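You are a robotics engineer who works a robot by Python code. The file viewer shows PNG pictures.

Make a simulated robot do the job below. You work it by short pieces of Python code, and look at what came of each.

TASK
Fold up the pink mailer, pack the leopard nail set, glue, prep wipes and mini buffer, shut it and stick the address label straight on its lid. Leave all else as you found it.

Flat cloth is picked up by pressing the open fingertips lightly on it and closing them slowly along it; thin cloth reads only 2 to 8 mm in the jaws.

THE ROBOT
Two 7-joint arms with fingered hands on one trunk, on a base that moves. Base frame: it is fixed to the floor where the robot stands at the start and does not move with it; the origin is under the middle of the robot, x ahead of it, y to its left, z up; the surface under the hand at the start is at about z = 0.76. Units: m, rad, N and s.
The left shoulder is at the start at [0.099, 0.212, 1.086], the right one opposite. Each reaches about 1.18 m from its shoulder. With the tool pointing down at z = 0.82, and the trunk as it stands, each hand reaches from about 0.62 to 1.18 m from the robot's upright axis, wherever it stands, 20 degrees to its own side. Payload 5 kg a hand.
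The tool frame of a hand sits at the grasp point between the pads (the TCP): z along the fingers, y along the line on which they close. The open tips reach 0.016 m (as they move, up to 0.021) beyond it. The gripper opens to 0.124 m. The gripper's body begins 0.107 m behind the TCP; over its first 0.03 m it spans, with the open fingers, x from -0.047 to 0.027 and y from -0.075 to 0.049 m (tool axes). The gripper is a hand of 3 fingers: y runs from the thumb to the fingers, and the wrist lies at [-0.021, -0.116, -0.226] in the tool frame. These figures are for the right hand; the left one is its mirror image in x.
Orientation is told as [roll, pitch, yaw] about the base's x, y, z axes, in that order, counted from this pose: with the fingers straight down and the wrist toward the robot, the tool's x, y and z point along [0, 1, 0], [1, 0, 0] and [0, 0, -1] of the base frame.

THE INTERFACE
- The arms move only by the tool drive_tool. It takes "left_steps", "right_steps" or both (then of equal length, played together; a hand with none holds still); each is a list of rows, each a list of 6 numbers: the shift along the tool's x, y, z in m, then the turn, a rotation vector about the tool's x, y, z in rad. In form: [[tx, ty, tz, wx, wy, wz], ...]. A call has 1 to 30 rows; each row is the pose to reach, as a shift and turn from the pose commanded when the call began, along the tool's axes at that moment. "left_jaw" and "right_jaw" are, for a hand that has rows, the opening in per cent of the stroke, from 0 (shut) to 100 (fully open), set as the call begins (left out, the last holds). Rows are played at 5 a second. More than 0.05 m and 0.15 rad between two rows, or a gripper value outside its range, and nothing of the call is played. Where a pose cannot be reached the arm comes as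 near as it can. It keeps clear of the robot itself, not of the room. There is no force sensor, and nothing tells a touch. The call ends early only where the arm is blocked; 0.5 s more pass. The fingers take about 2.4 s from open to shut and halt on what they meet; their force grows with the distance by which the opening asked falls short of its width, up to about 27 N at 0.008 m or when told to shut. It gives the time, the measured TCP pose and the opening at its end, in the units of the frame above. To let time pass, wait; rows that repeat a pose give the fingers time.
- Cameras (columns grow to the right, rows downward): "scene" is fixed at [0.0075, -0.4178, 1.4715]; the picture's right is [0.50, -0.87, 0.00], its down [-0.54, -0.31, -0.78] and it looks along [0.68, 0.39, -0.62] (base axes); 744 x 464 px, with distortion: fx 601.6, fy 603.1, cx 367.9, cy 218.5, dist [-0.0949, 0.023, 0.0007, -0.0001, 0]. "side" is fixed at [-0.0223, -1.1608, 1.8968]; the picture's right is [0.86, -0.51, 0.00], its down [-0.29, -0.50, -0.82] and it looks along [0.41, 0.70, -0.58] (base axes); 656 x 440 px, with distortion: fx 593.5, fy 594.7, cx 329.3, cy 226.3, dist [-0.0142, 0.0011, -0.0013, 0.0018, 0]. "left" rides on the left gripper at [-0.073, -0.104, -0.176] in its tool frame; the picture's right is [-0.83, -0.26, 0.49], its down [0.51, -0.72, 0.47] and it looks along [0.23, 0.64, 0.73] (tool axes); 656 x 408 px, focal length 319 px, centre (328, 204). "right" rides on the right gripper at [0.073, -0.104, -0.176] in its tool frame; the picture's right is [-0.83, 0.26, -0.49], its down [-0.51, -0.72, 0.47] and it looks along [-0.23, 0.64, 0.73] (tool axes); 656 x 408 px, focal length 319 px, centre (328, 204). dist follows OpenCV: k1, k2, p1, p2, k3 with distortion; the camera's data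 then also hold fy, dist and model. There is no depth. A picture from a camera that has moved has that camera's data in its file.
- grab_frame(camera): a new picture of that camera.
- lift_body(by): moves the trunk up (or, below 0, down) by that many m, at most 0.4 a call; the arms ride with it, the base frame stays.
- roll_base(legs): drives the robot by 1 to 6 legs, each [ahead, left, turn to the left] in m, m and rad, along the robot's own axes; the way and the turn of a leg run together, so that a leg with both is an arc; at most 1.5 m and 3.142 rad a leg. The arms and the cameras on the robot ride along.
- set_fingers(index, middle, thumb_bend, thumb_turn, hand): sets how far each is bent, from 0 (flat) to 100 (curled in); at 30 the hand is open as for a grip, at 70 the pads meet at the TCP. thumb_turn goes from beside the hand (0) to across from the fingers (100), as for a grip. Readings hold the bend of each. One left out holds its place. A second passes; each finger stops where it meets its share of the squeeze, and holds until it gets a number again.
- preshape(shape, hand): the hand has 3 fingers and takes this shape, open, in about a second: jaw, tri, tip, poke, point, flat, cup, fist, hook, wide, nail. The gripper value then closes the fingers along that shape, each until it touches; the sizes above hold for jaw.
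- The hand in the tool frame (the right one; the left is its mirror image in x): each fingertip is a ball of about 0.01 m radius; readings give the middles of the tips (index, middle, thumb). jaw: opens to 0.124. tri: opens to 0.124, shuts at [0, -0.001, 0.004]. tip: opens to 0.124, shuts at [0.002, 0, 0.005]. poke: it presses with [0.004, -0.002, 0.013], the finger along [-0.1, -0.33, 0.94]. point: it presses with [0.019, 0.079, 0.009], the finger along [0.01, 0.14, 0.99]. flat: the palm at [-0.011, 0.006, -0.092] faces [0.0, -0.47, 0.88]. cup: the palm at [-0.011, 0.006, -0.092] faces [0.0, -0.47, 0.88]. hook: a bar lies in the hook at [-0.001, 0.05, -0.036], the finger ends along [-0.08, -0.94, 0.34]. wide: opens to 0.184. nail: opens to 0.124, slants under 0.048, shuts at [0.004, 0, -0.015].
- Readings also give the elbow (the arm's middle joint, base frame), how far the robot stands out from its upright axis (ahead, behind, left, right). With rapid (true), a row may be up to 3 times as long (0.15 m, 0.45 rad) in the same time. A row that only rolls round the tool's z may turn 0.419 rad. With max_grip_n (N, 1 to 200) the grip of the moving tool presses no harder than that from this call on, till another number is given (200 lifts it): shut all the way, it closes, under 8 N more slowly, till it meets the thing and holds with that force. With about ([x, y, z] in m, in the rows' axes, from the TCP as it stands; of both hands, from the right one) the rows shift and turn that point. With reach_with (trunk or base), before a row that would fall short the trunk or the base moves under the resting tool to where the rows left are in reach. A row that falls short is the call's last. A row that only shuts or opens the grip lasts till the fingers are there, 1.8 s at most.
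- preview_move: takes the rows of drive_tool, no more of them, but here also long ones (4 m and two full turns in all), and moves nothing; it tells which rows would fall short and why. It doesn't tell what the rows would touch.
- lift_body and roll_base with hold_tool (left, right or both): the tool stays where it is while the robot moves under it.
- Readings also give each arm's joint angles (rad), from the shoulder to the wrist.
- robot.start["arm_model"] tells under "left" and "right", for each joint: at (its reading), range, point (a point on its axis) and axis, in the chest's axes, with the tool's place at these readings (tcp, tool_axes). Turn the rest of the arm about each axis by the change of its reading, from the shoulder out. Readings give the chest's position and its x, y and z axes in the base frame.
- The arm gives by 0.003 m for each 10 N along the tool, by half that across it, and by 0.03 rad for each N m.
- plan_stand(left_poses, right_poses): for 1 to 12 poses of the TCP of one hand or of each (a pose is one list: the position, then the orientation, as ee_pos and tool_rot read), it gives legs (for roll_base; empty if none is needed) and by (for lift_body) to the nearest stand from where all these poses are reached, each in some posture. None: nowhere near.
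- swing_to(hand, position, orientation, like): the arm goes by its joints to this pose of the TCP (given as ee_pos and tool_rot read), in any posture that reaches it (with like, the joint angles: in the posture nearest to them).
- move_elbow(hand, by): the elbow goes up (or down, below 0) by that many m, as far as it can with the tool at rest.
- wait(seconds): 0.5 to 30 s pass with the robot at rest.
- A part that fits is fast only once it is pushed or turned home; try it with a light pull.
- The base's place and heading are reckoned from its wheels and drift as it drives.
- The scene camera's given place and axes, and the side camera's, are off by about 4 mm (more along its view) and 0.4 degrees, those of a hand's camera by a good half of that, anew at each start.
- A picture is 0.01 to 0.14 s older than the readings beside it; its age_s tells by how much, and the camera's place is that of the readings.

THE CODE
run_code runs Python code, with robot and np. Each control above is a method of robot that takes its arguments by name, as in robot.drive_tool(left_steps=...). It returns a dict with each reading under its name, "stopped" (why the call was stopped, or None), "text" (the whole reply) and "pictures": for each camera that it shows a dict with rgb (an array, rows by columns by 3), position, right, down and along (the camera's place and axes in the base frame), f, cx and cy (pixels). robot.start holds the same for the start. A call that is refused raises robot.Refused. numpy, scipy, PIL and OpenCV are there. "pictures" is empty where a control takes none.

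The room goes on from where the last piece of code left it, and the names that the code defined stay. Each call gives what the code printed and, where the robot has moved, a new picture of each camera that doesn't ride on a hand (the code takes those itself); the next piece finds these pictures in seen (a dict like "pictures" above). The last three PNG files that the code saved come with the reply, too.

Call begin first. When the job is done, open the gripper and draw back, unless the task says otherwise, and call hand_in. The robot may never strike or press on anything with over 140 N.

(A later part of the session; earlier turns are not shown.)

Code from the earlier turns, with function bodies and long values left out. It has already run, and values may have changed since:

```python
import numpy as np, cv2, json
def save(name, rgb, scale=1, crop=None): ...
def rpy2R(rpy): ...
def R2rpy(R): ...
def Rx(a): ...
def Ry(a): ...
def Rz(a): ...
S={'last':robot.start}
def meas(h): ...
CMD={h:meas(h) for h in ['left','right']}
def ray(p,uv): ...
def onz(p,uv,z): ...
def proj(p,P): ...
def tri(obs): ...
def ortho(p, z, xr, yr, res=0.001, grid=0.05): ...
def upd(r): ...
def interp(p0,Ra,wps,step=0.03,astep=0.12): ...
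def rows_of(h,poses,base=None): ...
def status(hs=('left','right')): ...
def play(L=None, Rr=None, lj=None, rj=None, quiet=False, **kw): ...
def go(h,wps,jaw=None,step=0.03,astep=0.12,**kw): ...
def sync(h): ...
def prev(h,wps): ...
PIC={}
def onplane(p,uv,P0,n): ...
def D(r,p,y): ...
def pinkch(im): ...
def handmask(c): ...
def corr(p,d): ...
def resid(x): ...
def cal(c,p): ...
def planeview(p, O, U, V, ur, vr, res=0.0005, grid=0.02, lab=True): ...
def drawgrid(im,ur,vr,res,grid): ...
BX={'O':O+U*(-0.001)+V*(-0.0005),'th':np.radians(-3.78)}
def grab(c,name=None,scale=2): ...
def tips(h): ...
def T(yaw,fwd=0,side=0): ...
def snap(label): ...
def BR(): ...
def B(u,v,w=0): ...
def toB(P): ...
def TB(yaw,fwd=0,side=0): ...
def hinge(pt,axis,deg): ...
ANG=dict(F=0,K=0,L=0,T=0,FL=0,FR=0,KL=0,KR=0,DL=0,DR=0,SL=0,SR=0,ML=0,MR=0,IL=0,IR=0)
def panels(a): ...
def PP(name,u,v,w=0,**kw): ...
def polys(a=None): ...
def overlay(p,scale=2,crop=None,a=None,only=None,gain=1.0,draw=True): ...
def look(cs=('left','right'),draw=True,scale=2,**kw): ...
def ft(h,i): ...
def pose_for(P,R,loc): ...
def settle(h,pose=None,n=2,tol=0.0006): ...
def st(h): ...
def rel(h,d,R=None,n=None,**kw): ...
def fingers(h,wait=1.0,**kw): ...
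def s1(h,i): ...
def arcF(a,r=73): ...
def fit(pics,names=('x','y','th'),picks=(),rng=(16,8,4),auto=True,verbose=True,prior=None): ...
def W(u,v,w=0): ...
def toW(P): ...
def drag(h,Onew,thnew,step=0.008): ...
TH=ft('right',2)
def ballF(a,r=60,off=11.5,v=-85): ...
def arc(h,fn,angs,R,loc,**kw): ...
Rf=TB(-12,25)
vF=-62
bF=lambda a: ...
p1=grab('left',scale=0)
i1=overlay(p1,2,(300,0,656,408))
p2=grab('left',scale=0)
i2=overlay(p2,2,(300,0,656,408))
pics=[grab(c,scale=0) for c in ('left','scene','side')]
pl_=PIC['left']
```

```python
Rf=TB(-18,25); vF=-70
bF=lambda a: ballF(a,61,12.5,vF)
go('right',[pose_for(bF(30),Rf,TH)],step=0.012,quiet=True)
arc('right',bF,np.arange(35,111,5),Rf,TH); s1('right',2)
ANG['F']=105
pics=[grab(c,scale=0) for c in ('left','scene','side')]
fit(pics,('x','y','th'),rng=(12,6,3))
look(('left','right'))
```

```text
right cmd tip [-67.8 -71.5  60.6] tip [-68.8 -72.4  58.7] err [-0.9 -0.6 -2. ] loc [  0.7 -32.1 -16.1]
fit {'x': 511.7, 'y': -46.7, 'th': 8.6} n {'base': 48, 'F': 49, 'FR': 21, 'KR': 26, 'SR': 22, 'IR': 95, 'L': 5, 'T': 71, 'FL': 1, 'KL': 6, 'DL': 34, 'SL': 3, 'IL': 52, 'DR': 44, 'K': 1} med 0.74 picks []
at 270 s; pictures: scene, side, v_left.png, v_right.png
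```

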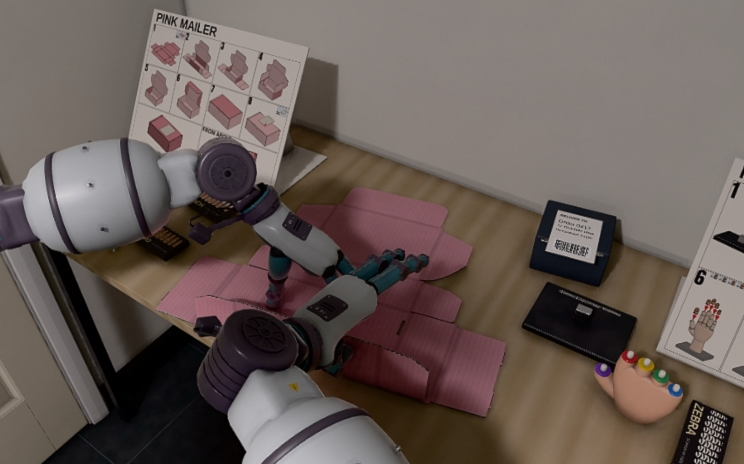

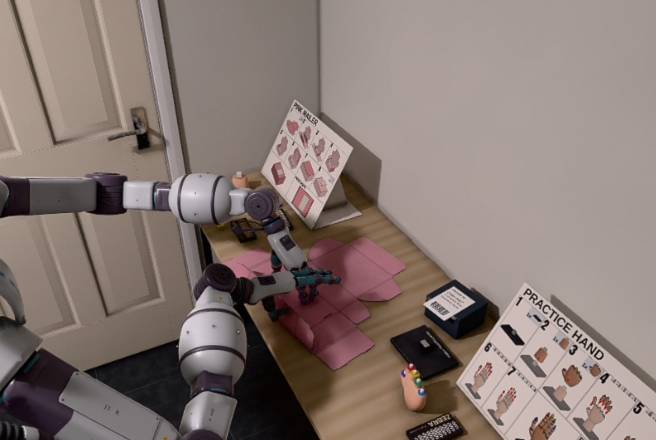

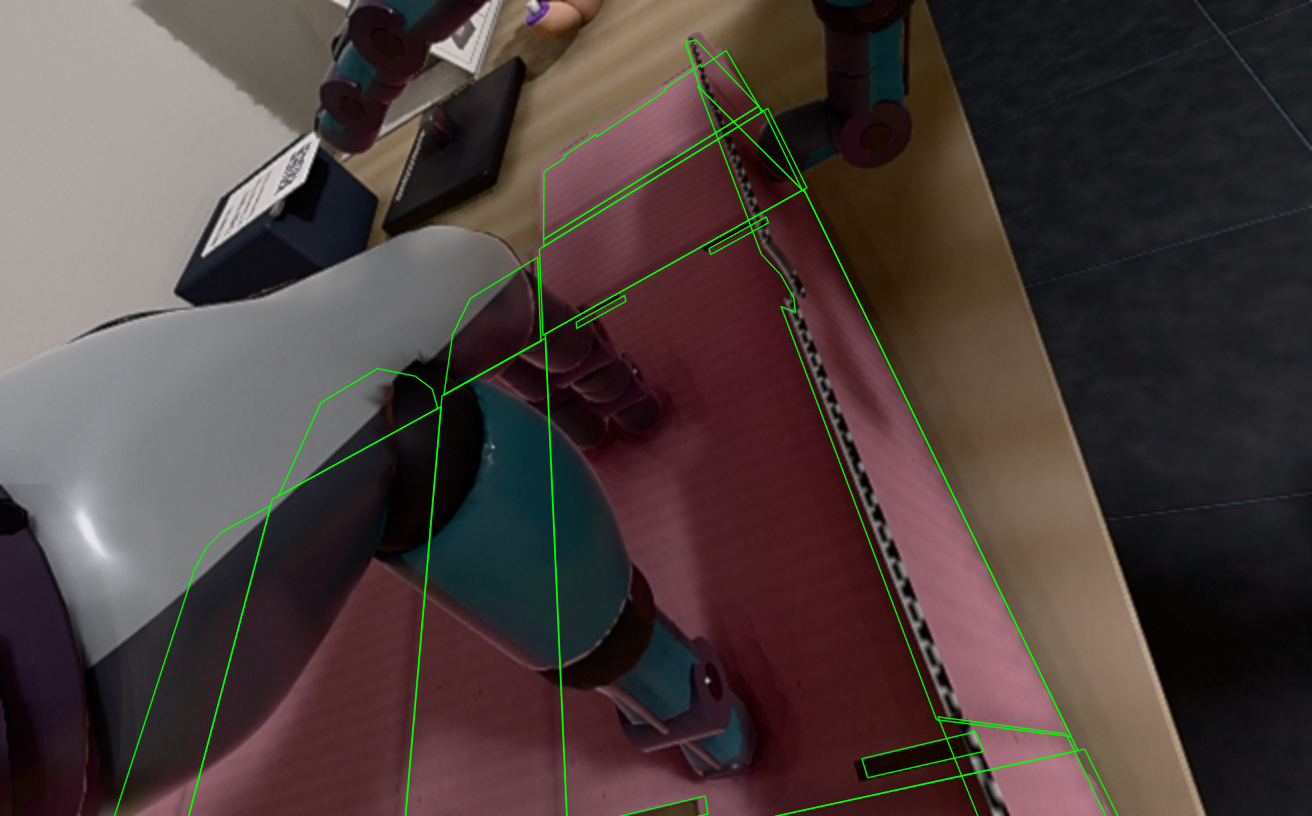

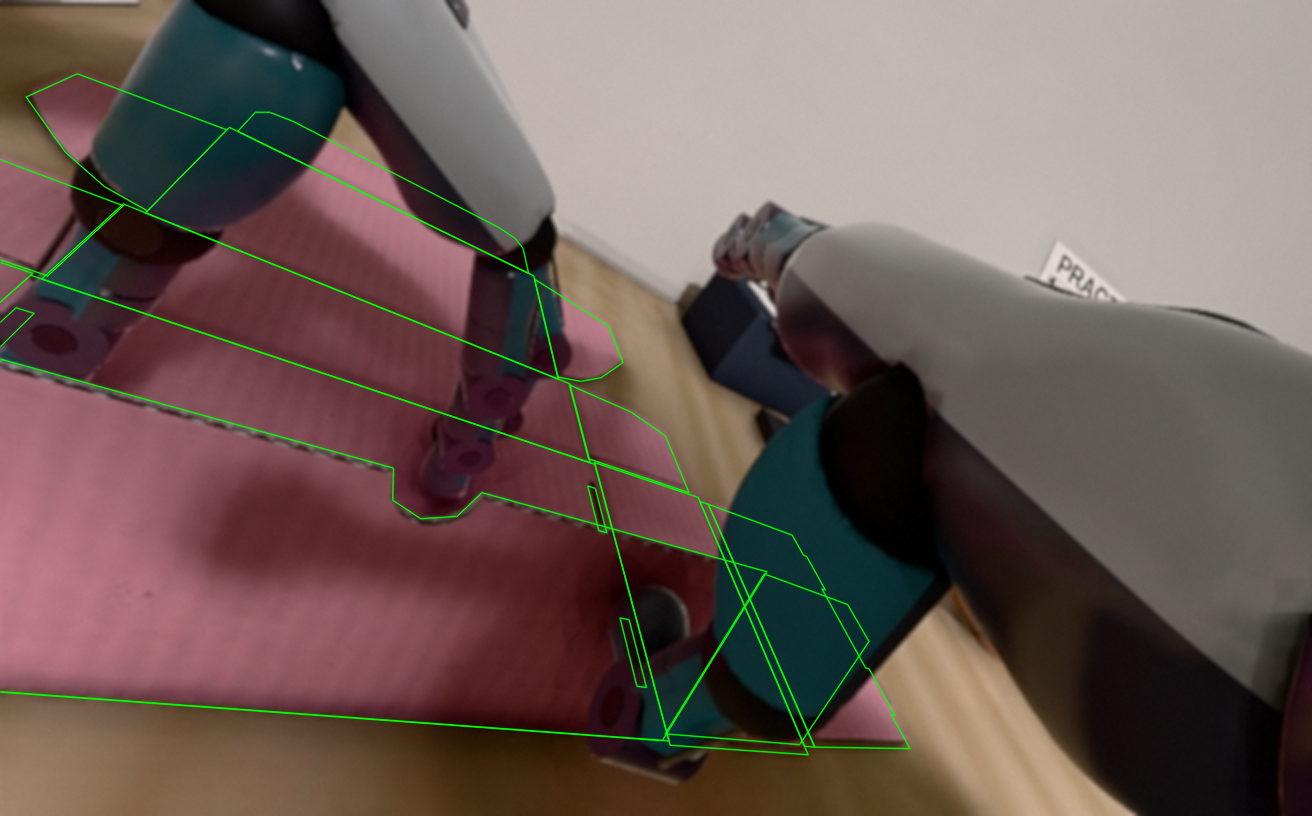

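```python
Rf=TB(-18,22)
bF=lambda a: ballF(a,59,12.5,vF-4)
arc('right',bF,np.arange(110,136,5),Rf,TH); s1('right',2)
ANG['F']=130
p1=grab('left',scale=0); i1=overlay(p1,2,(300,0,656,408))
arc('right',bF,np.arange(125,69,-10),Rf,TH); s1('right',2)
upd(robot.wait(seconds=1))
p2=grab('left',scale=0); ANG['F']=90
pics=[grab(c,scale=0) for c in ('left','scene','side')]
fit(pics,('x','y','th'),rng=(12,6,3))
i2=overlay(p2,2,(300,0,656,408))
save('z.png',np.hstack([i1,i2])); look(('right',))
```

```text
right cmd tip [-43.1 -74.3  49.4] tip [-43.2 -75.9  49.3] err [ 0.  -1.4 -0.2] loc [  2.1 -31.7 -15.6]
right cmd tip [-102.3  -75.1   52.8] tip [-100.7  -76.5   50.7] err [ 1.6 -1.3 -2.2] loc [  1.7 -30.5 -15.3]
fit {'x': 518.6, 'y': -48.0, 'th': 11.1} n {'SR': 20, 'IR': 90, 'base': 17, 'F': 19, 'L': 7, 'T': 67, 'FL': 7, 'KL': 7, 'DL': 35, 'SL': 9, 'IL': 50, 'FR': 15, 'KR': 25, 'DR': 44, 'K': 1} med 0.71 picks []
at 274 s; pictures: scene, side, z.png, v_right.png
```

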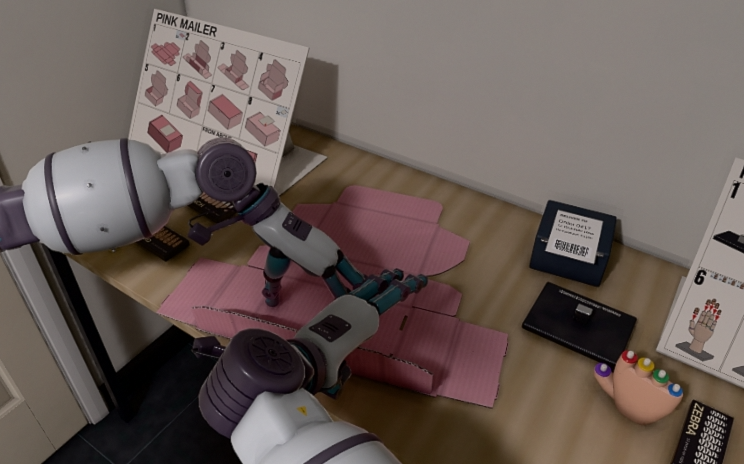

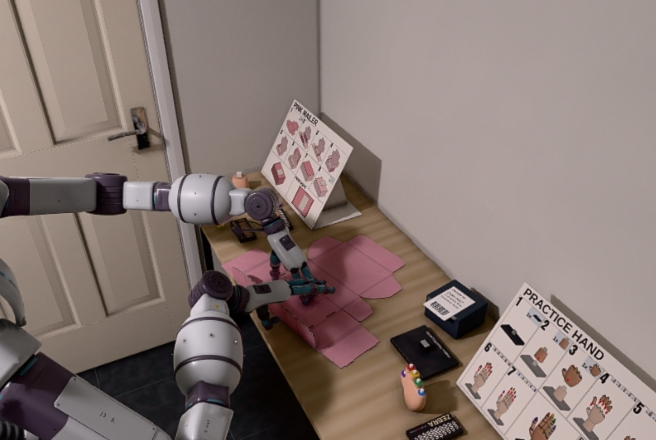

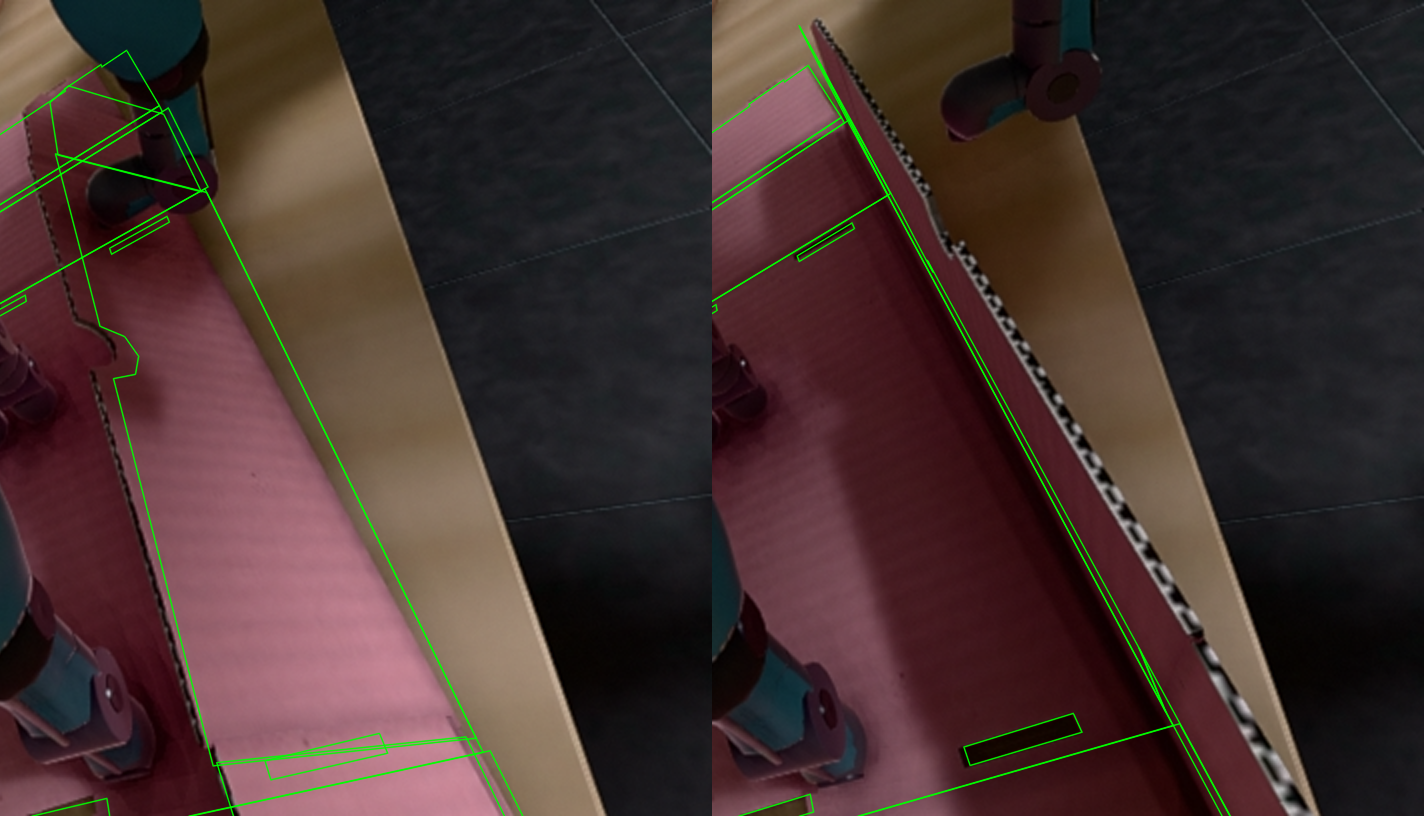

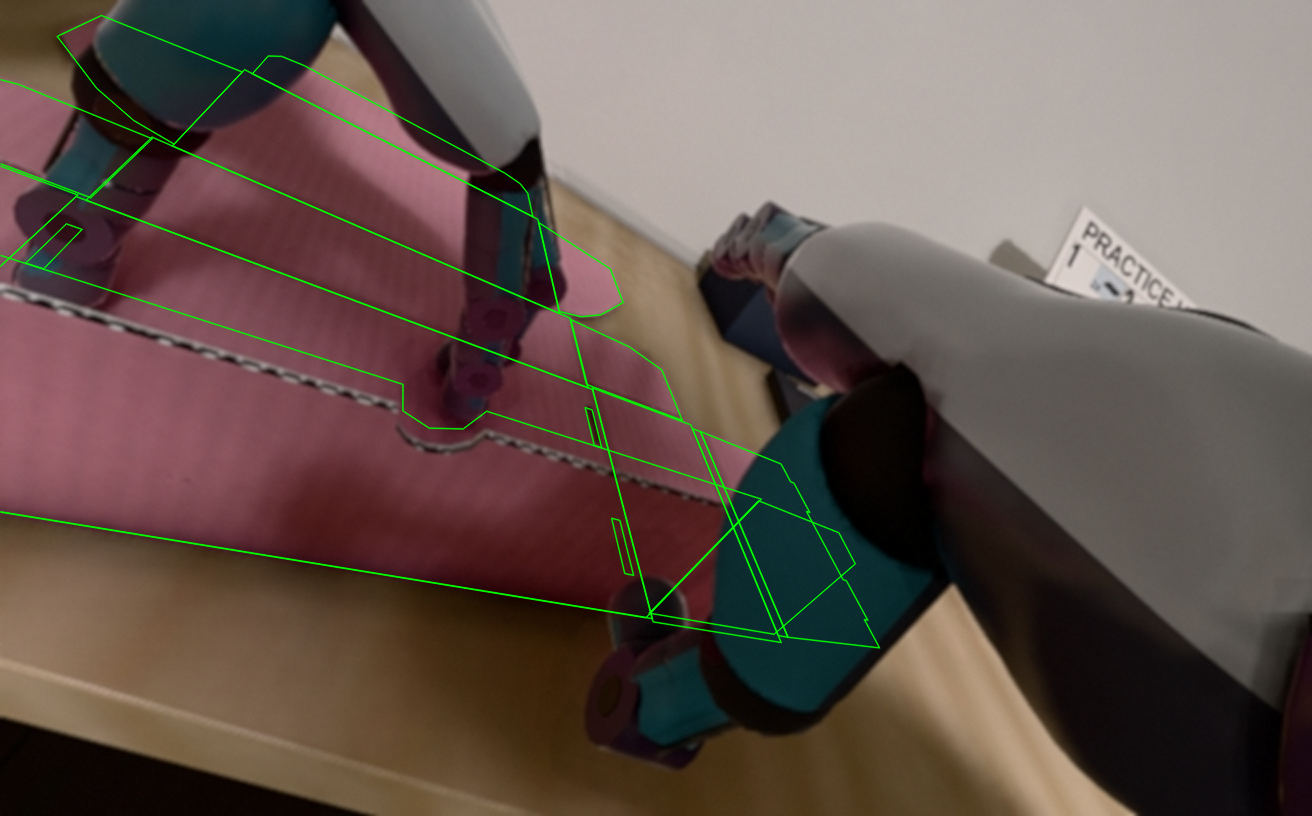

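```python
Rf=TB(-18,20)
bF=lambda a: ballF(a,57,12.5,vF-8)
arc('right',bF,np.arange(75,142,6),Rf,TH); s1('right',2)
arc('right',bF,np.arange(130,69,-10),Rf,TH); s1('right',2)
rel('right',(-30,-60,60)); 
upd(robot.preshape(shape='jaw',hand='right'))
go('left',[(B(22,30,110),TB(-80,0)),(B(-30,170,150),T(-45,0))],quiet=True)
go('right',(B(-110,-150,140),T(10,10)),quiet=True)
ANG['F']=88
pics=[grab(c,scale=0) for c in ('left','right','scene','side')]
fit(pics,('x','y','th'),rng=(12,6,3)); fit(pics,('x','y','th','F'),rng=(6,3)); print(toW(BX['O']))
look(('left','right'))
```

```text
right cmd tip [-40.4 -78.7  45.1] tip [-41.3 -79.9  47.5] err [-0.9 -1.   2.2] loc [  1.5 -32.1 -16.4]
right cmd tip [-105.9  -79.3   49. ] tip [-105.2  -79.7   45.5] err [ 0.7 -0.4 -3.5] loc [  1.6 -29.9 -15.8]
fit {'x': 520.5, 'y': -47.9, 'th': 12.1} n {'base': 81, 'F': 89, 'FL': 17, 'SL': 24, 'IL': 56, 'FR': 31, 'KR': 46, 'DR': 80, 'SR': 31, 'IR': 87, 'K': 3, 'L': 7, 'T': 103, 'KL': 40, 'DL': 69, 'ML': 2} med 0.78 picks []
fit {'x': 520.6, 'y': -47.9, 'th': 12.1, 'F': 77.9} n {'base': 81, 'F': 101, 'FL': 23, 'SL': 24, 'IL': 55, 'FR': 41, 'KR': 46, 'DR': 80, 'SR': 31, 'IR': 88, 'K': 3, 'L': 7, 'T': 103, 'KL': 40, 'DL': 69, 'ML': 1} med 0.74 picks []
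[-60.9008 -25.9298   0.    ]
at 285 s; pictures: scene, side, v_left.png, v_right.png
```

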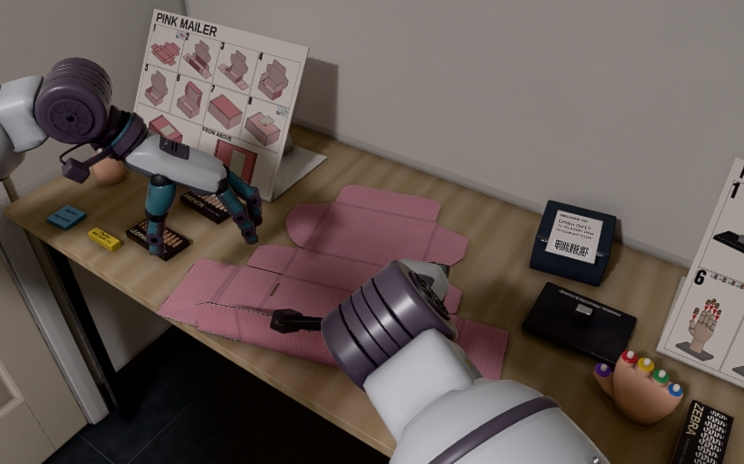

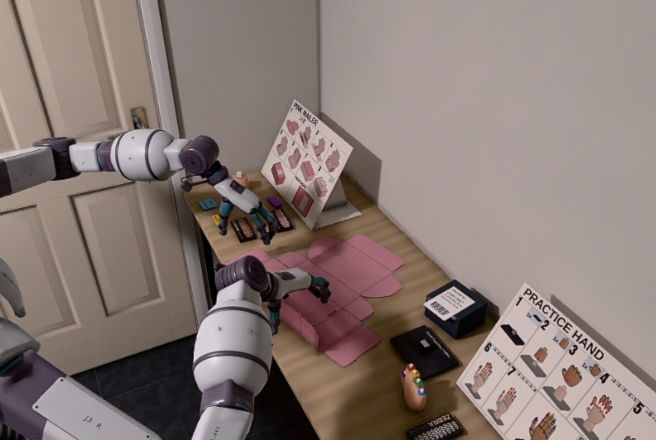

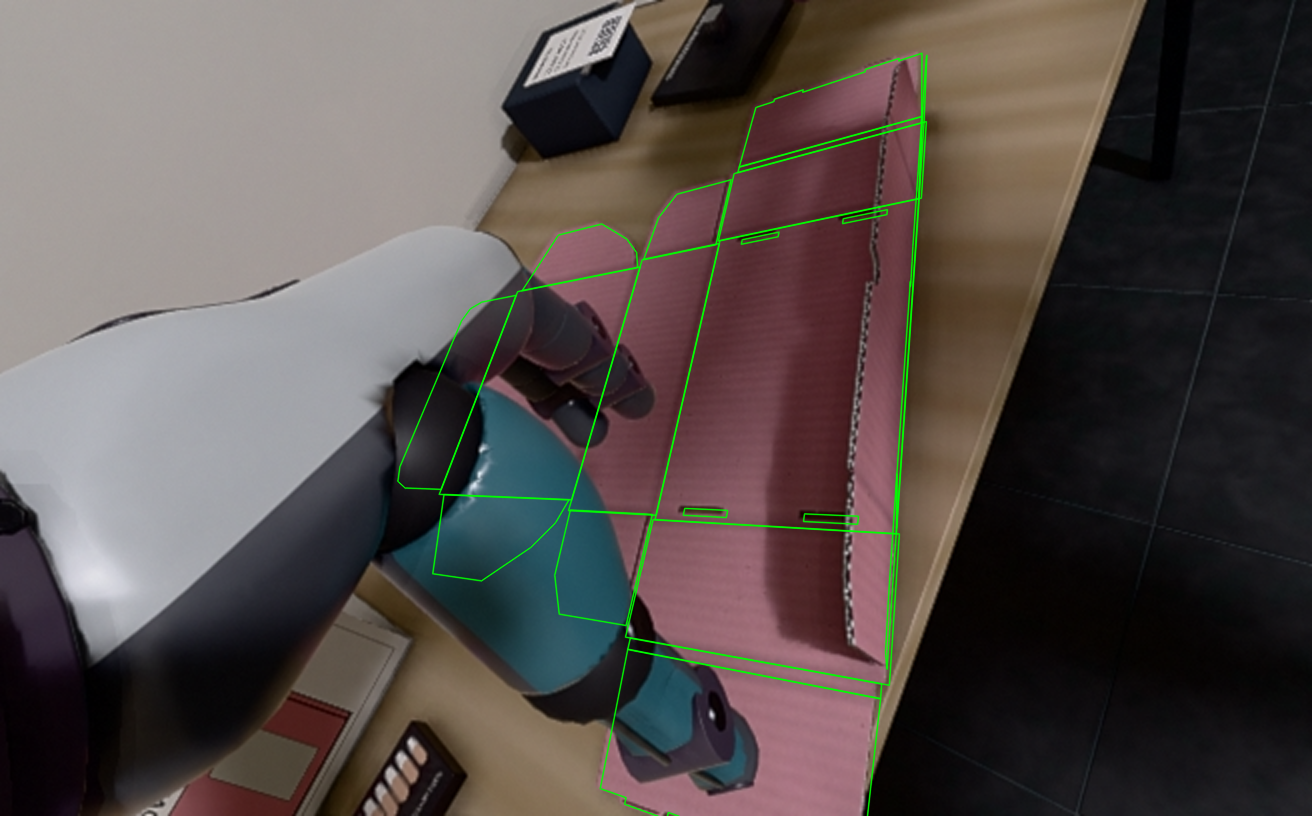

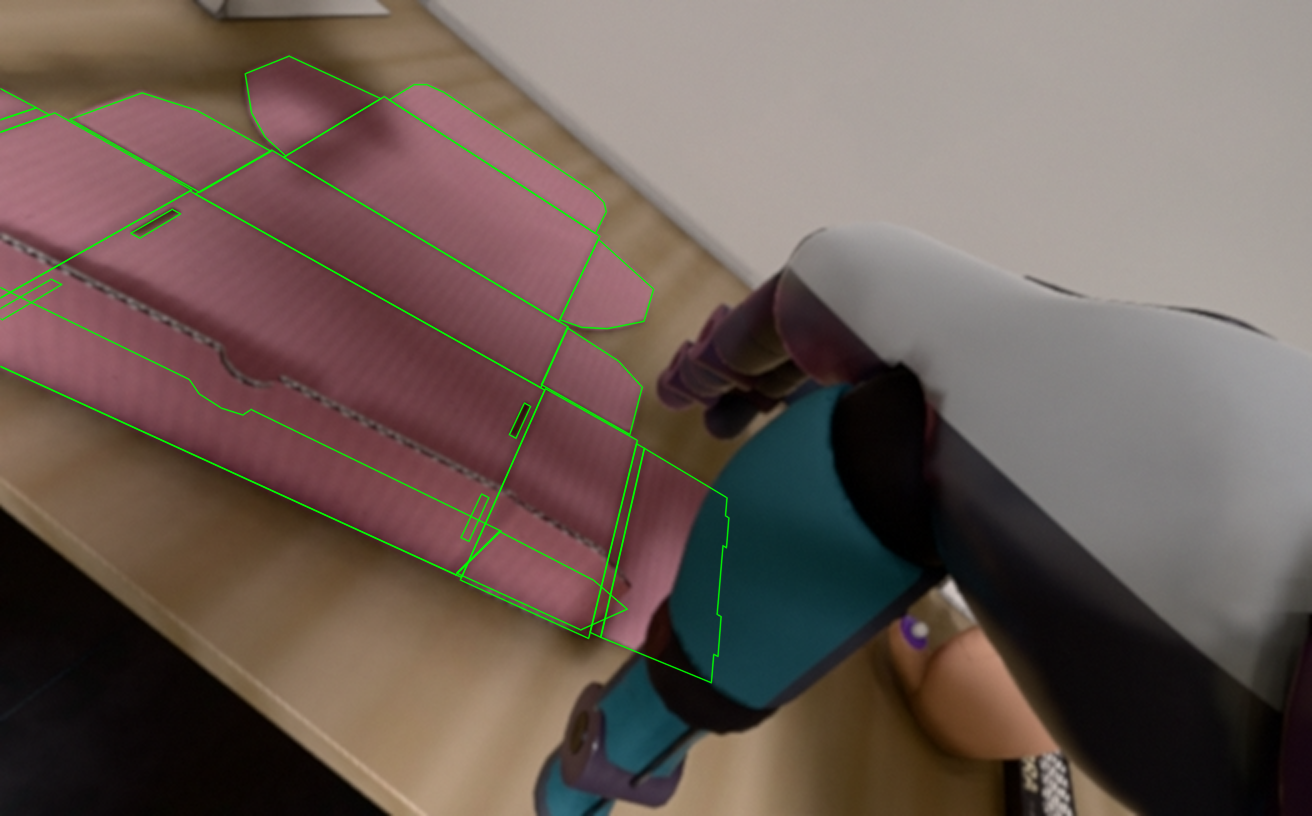

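```python
def pk(c,panel,uv,px,scale=2,off=(0,0)): 
    return (PIC[c],panel,uv,((px[0]+0.5)/scale-0.5+off[0],(px[1]+0.5)/scale-0.5+off[1]))
def pks(panel,uv,px): return pk('scene',panel,uv,px,3,(150,60))
fit([],('F',),picks=[pk('left','F',(-147,11),(868,282)),pk('right','F',(-147,11),(218,347)),pk('right','F',(-147,-11),(283,380))],auto=False)
sc=PIC['scene']; sd=PIC['side']
for nm,a,b in [('red',(629,355),(409,366)),('blue',(676,389),(421,391)),('cardTR',(309,46),(353,147)),('cardTL',(154,10),(294,99)),('cardBR',(271,200),(313,229)),('disp back L',(549,200),(455,280)),('disp back R',(615,215),(488,305)),('peg',(583,308),(425,343))]:
    X,e=tri([(sc,a),(sd,b)]); print(nm,toW(X).round(0),np.round(e,4))
save('z.png',np.hstack([cv2.resize(sc['rgb'][180:464,500:744],None,fx=3,fy=3),cv2.resize(sd['rgb'][256:440,370:520],(694,852))]))
```

```text
fit {'F': 92.1} n {} med 4.51 picks [ 1.7  1.2  2.2  0.  -1.3 -1.8]
red [  43. -434.   94.] [0.0008 0.0008]
blue [  32. -500.   84.] [0. 0.]
cardTR [271. 254. 267.] [0.0004 0.0004]
cardTL [263. 681. 258.] [0.0005 0.0005]
cardBR [132. 259.  -3.] [0. 0.]
disp back L [ 335. -220.   70.] [0.0007 0.0007]
disp back R [ 358. -333.   66.] [0.0041 0.0041]
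peg [ 151. -350.   36.] [0.0005 0.0005]
at 285 s; pictures: z.png
```

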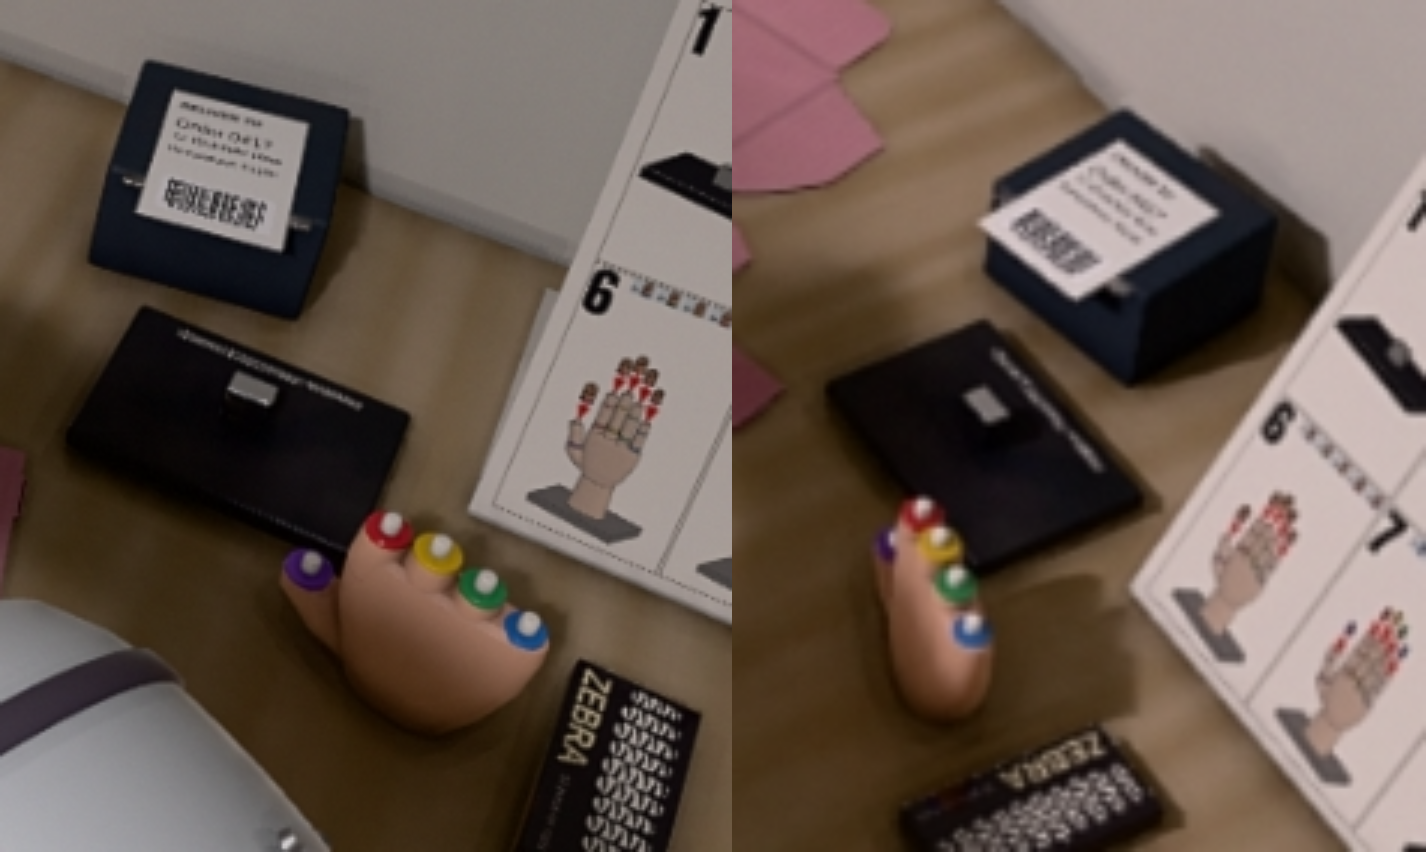

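```python
def grip(h,j,n=3,**kw):
    P=[CMD[h]]*n
    ok=play(L=P,lj=j,quiet=True,**kw) if h=='left' else play(Rr=P,rj=j,quiet=True,**kw)
    print(h,'gap',S['last'][h+'_finger_gap'],'loc',(np.array(S['last'][h+'_fingertips'])*1000).round(1).tolist()); return ok
Rp_=TB(0,0)
go('right',(B(-72.5,-32,110),Rp_),jaw=35,quiet=True); settle('right',tol=0.0015)
go('right',(B(-72.5,-32,50),Rp_),quiet=True); st('right')
grip('right',0,max_grip_n=15)
drag('right',W(-142,-25),-3.8,step=0.008); st('right')
pics=[grab(c,scale=0) for c in ('left','scene','side')]
fit(pics,('x','y','th'),rng=(25,12,6,3)); print(toW(BX['O']))
look(('left',))
```

```text
right tcpB [-73.1 -32.   48.2] err [-0.6  0.  -1.8] ang [ 0.3 -0.4 -0.1] tipsB [[-42.7, -24.4, 43.6], [-40.8, -48.2, 43.4], [-106.6, -32.4, 43.9]] loc [[7.6, 30.3, 4.8], [-16.2, 32.2, 5.0], [-0.5, -33.6, 4.1]]
right gap 0.0 loc [[9.8, 6.6, 4.6], [-15.7, 7.9, 3.7], [1.0, -10.6, 2.4]]
right tcpB [-71.4 -31.5  50.4] err [1.1 0.5 0.4] ang [ 0.3 -0.2 -0.3] tipsB [[-65.3, -22.7, 45.4], [-63.6, -46.4, 45.3], [-82.8, -31.3, 47.9]] loc [[8.8, 6.1, 5.1], [-14.9, 7.9, 5.0], [0.1, -11.4, 2.5]]
fit {'x': 438.6, 'y': -36.5, 'th': -0.1} n {'L': 10, 'T': 83, 'KL': 30, 'DL': 49, 'IL': 42, 'KR': 38, 'DR': 68, 'SR': 3, 'IR': 57, 'K': 2, 'SL': 3} med 0.74 picks []
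[-143.4588  -19.8866    0.    ]
at 294 s; pictures: scene, side, v_left.png
```

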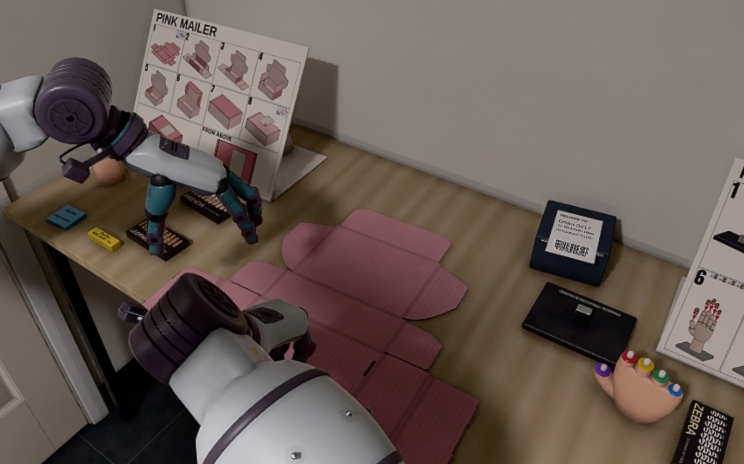

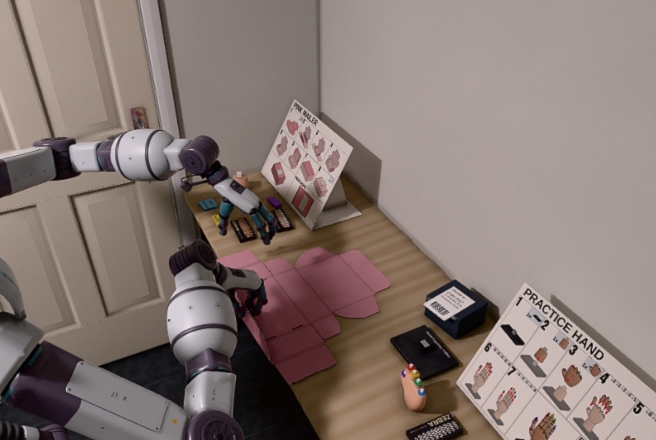

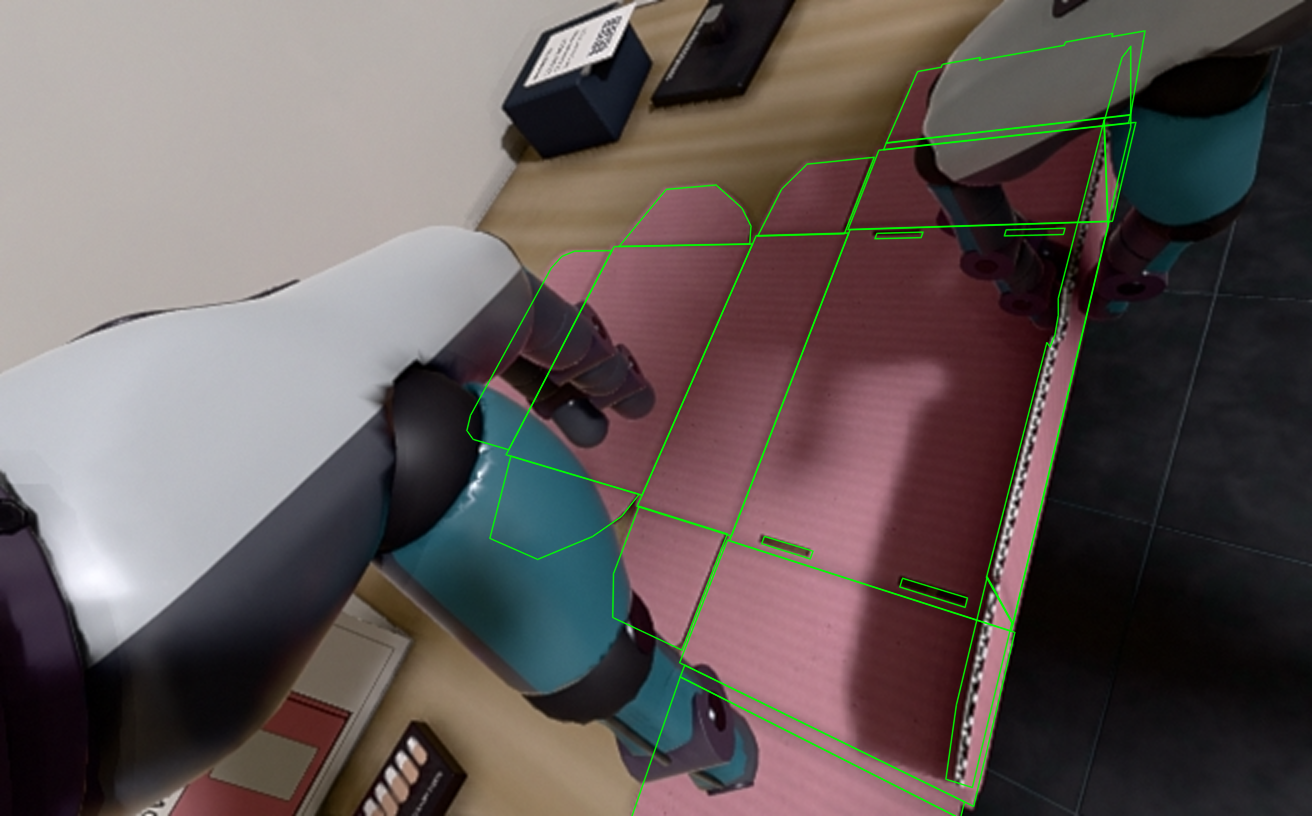

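```python
drag('right',W(-149,-24),-5.0,step=0.004)
grip('right',40)
rel('right',(0,0,80))
go('right',(B(-130,-290,130),TB(-10,15)),quiet=True)
upd(robot.preshape(shape='nail',hand='right')); grip('right',30,n=4,max_grip_n=200)
fingers('right',2.5,index=0,middle=0)
pics=[grab(c,scale=0) for c in ('left','scene','side')]
fit(pics,('x','y','th'),rng=(16,8,4)); print(toW(BX['O']))
look(('left','scene'))
```

```text
right gap 0.0478 loc [[8.3, 34.4, 6.1], [-15.4, 34.7, 4.1], [0.0, -35.1, 4.6]]
right gap 0.0369 loc [[3.6, 28.9, -15.2], [-13.2, -4.0, -56.3], [3.1, -28.3, -16.0]]
right bend [0.0, 20.0, 47.0, 100.0] loc [[15.2, 118.1, -29.6], [-14.8, 94.3, -7.9], [3.1, -28.3, -16.0]]
fit {'x': 429.7, 'y': -36.3, 'th': -2.3} n {'base': 15, 'F': 17, 'L': 8, 'T': 85, 'KL': 32, 'DL': 48, 'SL': 4, 'KR': 39, 'DR': 69, 'SR': 4, 'IR': 45, 'K': 2, 'IL': 55} med 0.9 picks []
[-152.394   -20.3353    0.    ]
at 309 s; pictures: scene, side, v_left.png, v_scene.png
```

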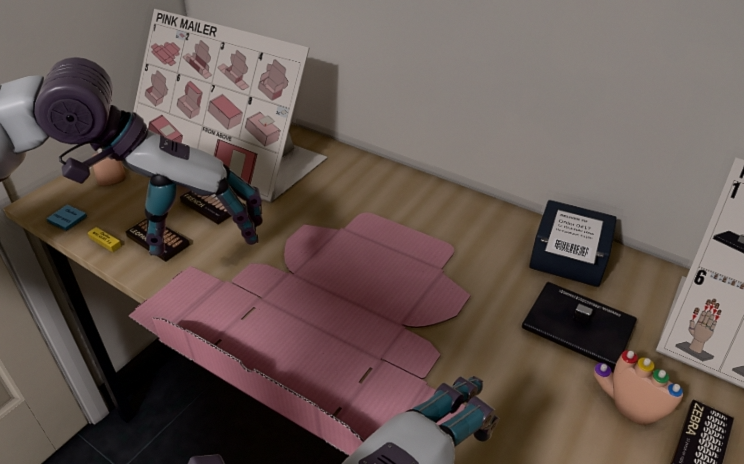

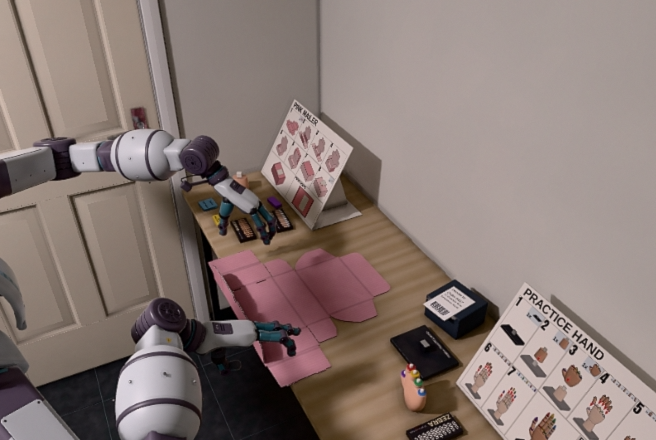

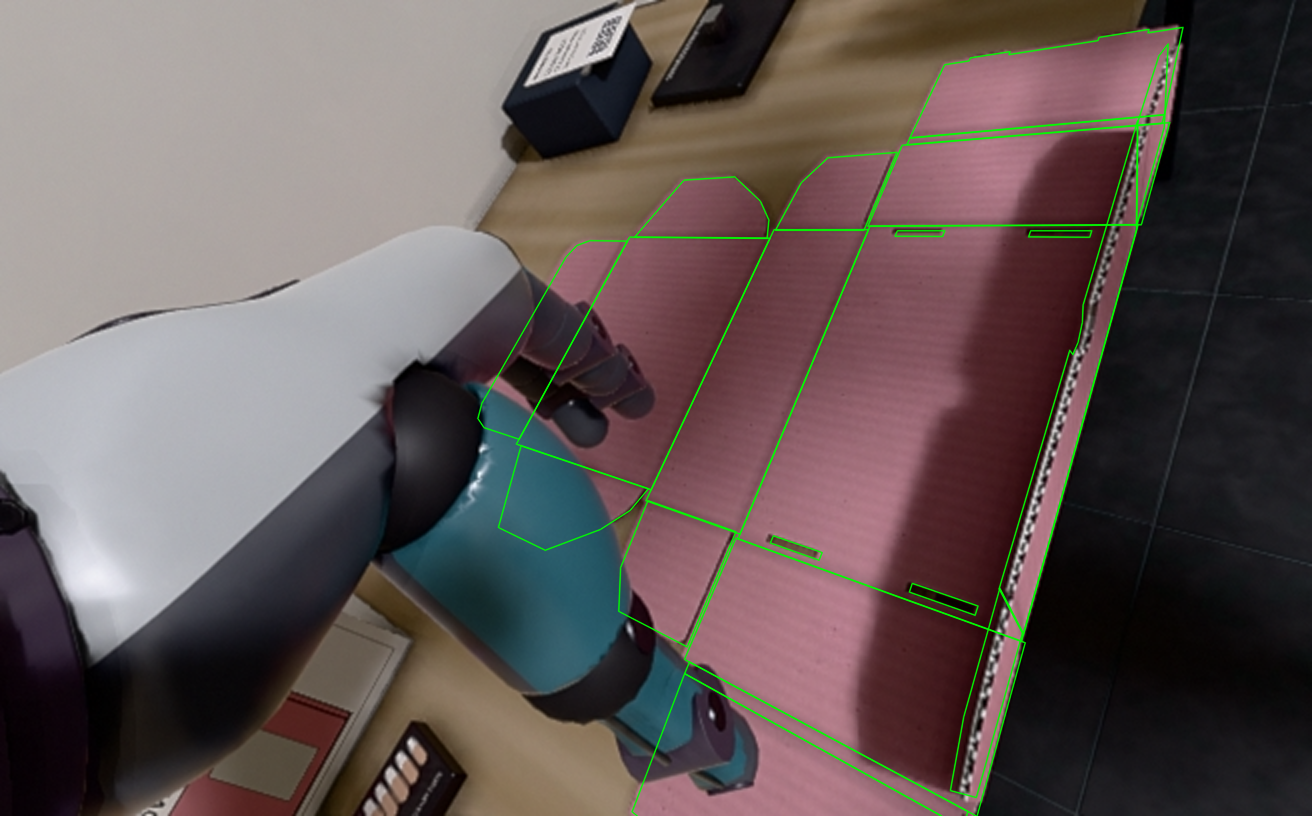

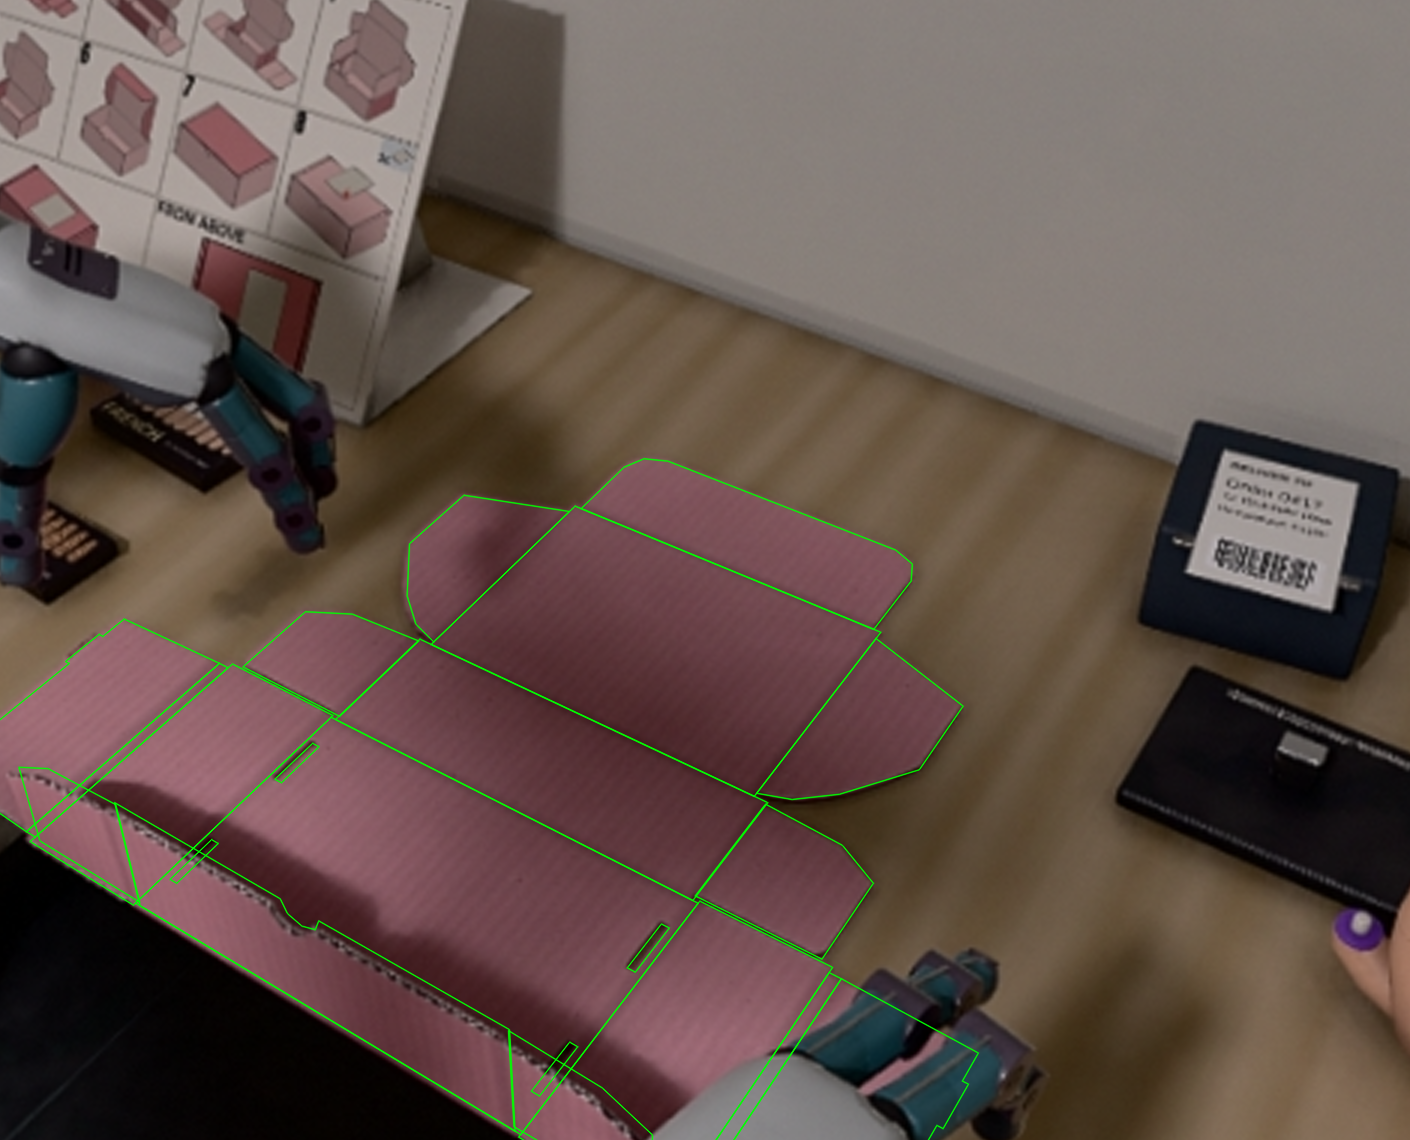

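```python
ANG['F']=90
def hold(h,u,v,yaw,jaw,press,zc=17.5,hi=120,fwd=0):
    R=TB(yaw,fwd)
    ok=go(h,[(B(u,v,hi),R)],jaw=jaw,quiet=True)
    ok=ok and go(h,(B(u,v,zc+14),R),quiet=True)
    if not ok: return False
    settle(h,tol=0.0015)
    go(h,(B(u,v,zc-press),R),step=0.004,quiet=True); st(h); return True
print(prev('left',(B(-2,-100,15),TB(-75))).split('\n')[0])
Rs=TB(-15,25); TH=ft('right',2)
print(prev('right',pose_for(B(-59,-250,-18),Rs,TH)).split('\n')[0])
go('right',[pose_for(B(-115,-260,60),Rs,TH),pose_for(B(-110,-252,-19),Rs,TH)],quiet=True); settle('right',tol=0.0015); st('right')
hold('left',-2,-102,-75,70,5)
print(S['last']['right_joint angles'],S['last']['left_joint angles'],S['last']['left_elbow'])
look(('left','right'))
```

```text
every row is in reach
every row is in reach
right tcpB [ -80.1 -264.7  -22.4] err [-0.6 -1.3 -0.9] ang [ 0.2 -0.1 -0.2] tipsB [[14.9, -275.0, 54.5], [21.8, -308.5, 55.0], [-110.6, -253.2, -19.9]] loc [[15.2, 118.1, -29.6], [-15.4, 132.3, -23.7], [3.1, -28.3, -16.0]]
left tcpB [  -2.5 -102.2   17.5] err [-0.5 -0.2  5. ] ang [-0.2 -0.4  0. ] tipsB [[4.1, -156.1, 12.4], [26.3, -149.4, 14.6], [-16.8, -50.3, 13.7]] loc [[-7.7, 53.8, 5.3], [15.5, 53.1, 3.3], [-0.4, -53.8, 3.5]]
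[0.934, 0.951, -1.164, 2.187, -0.323, -1.417, 1.614] [1.433, 0.475, -1.199, 1.614, 1.262, -1.033, -0.398] [0.1562, 0.3387, 0.9925]
at 318 s; pictures: scene, side, v_left.png, v_right.png
```

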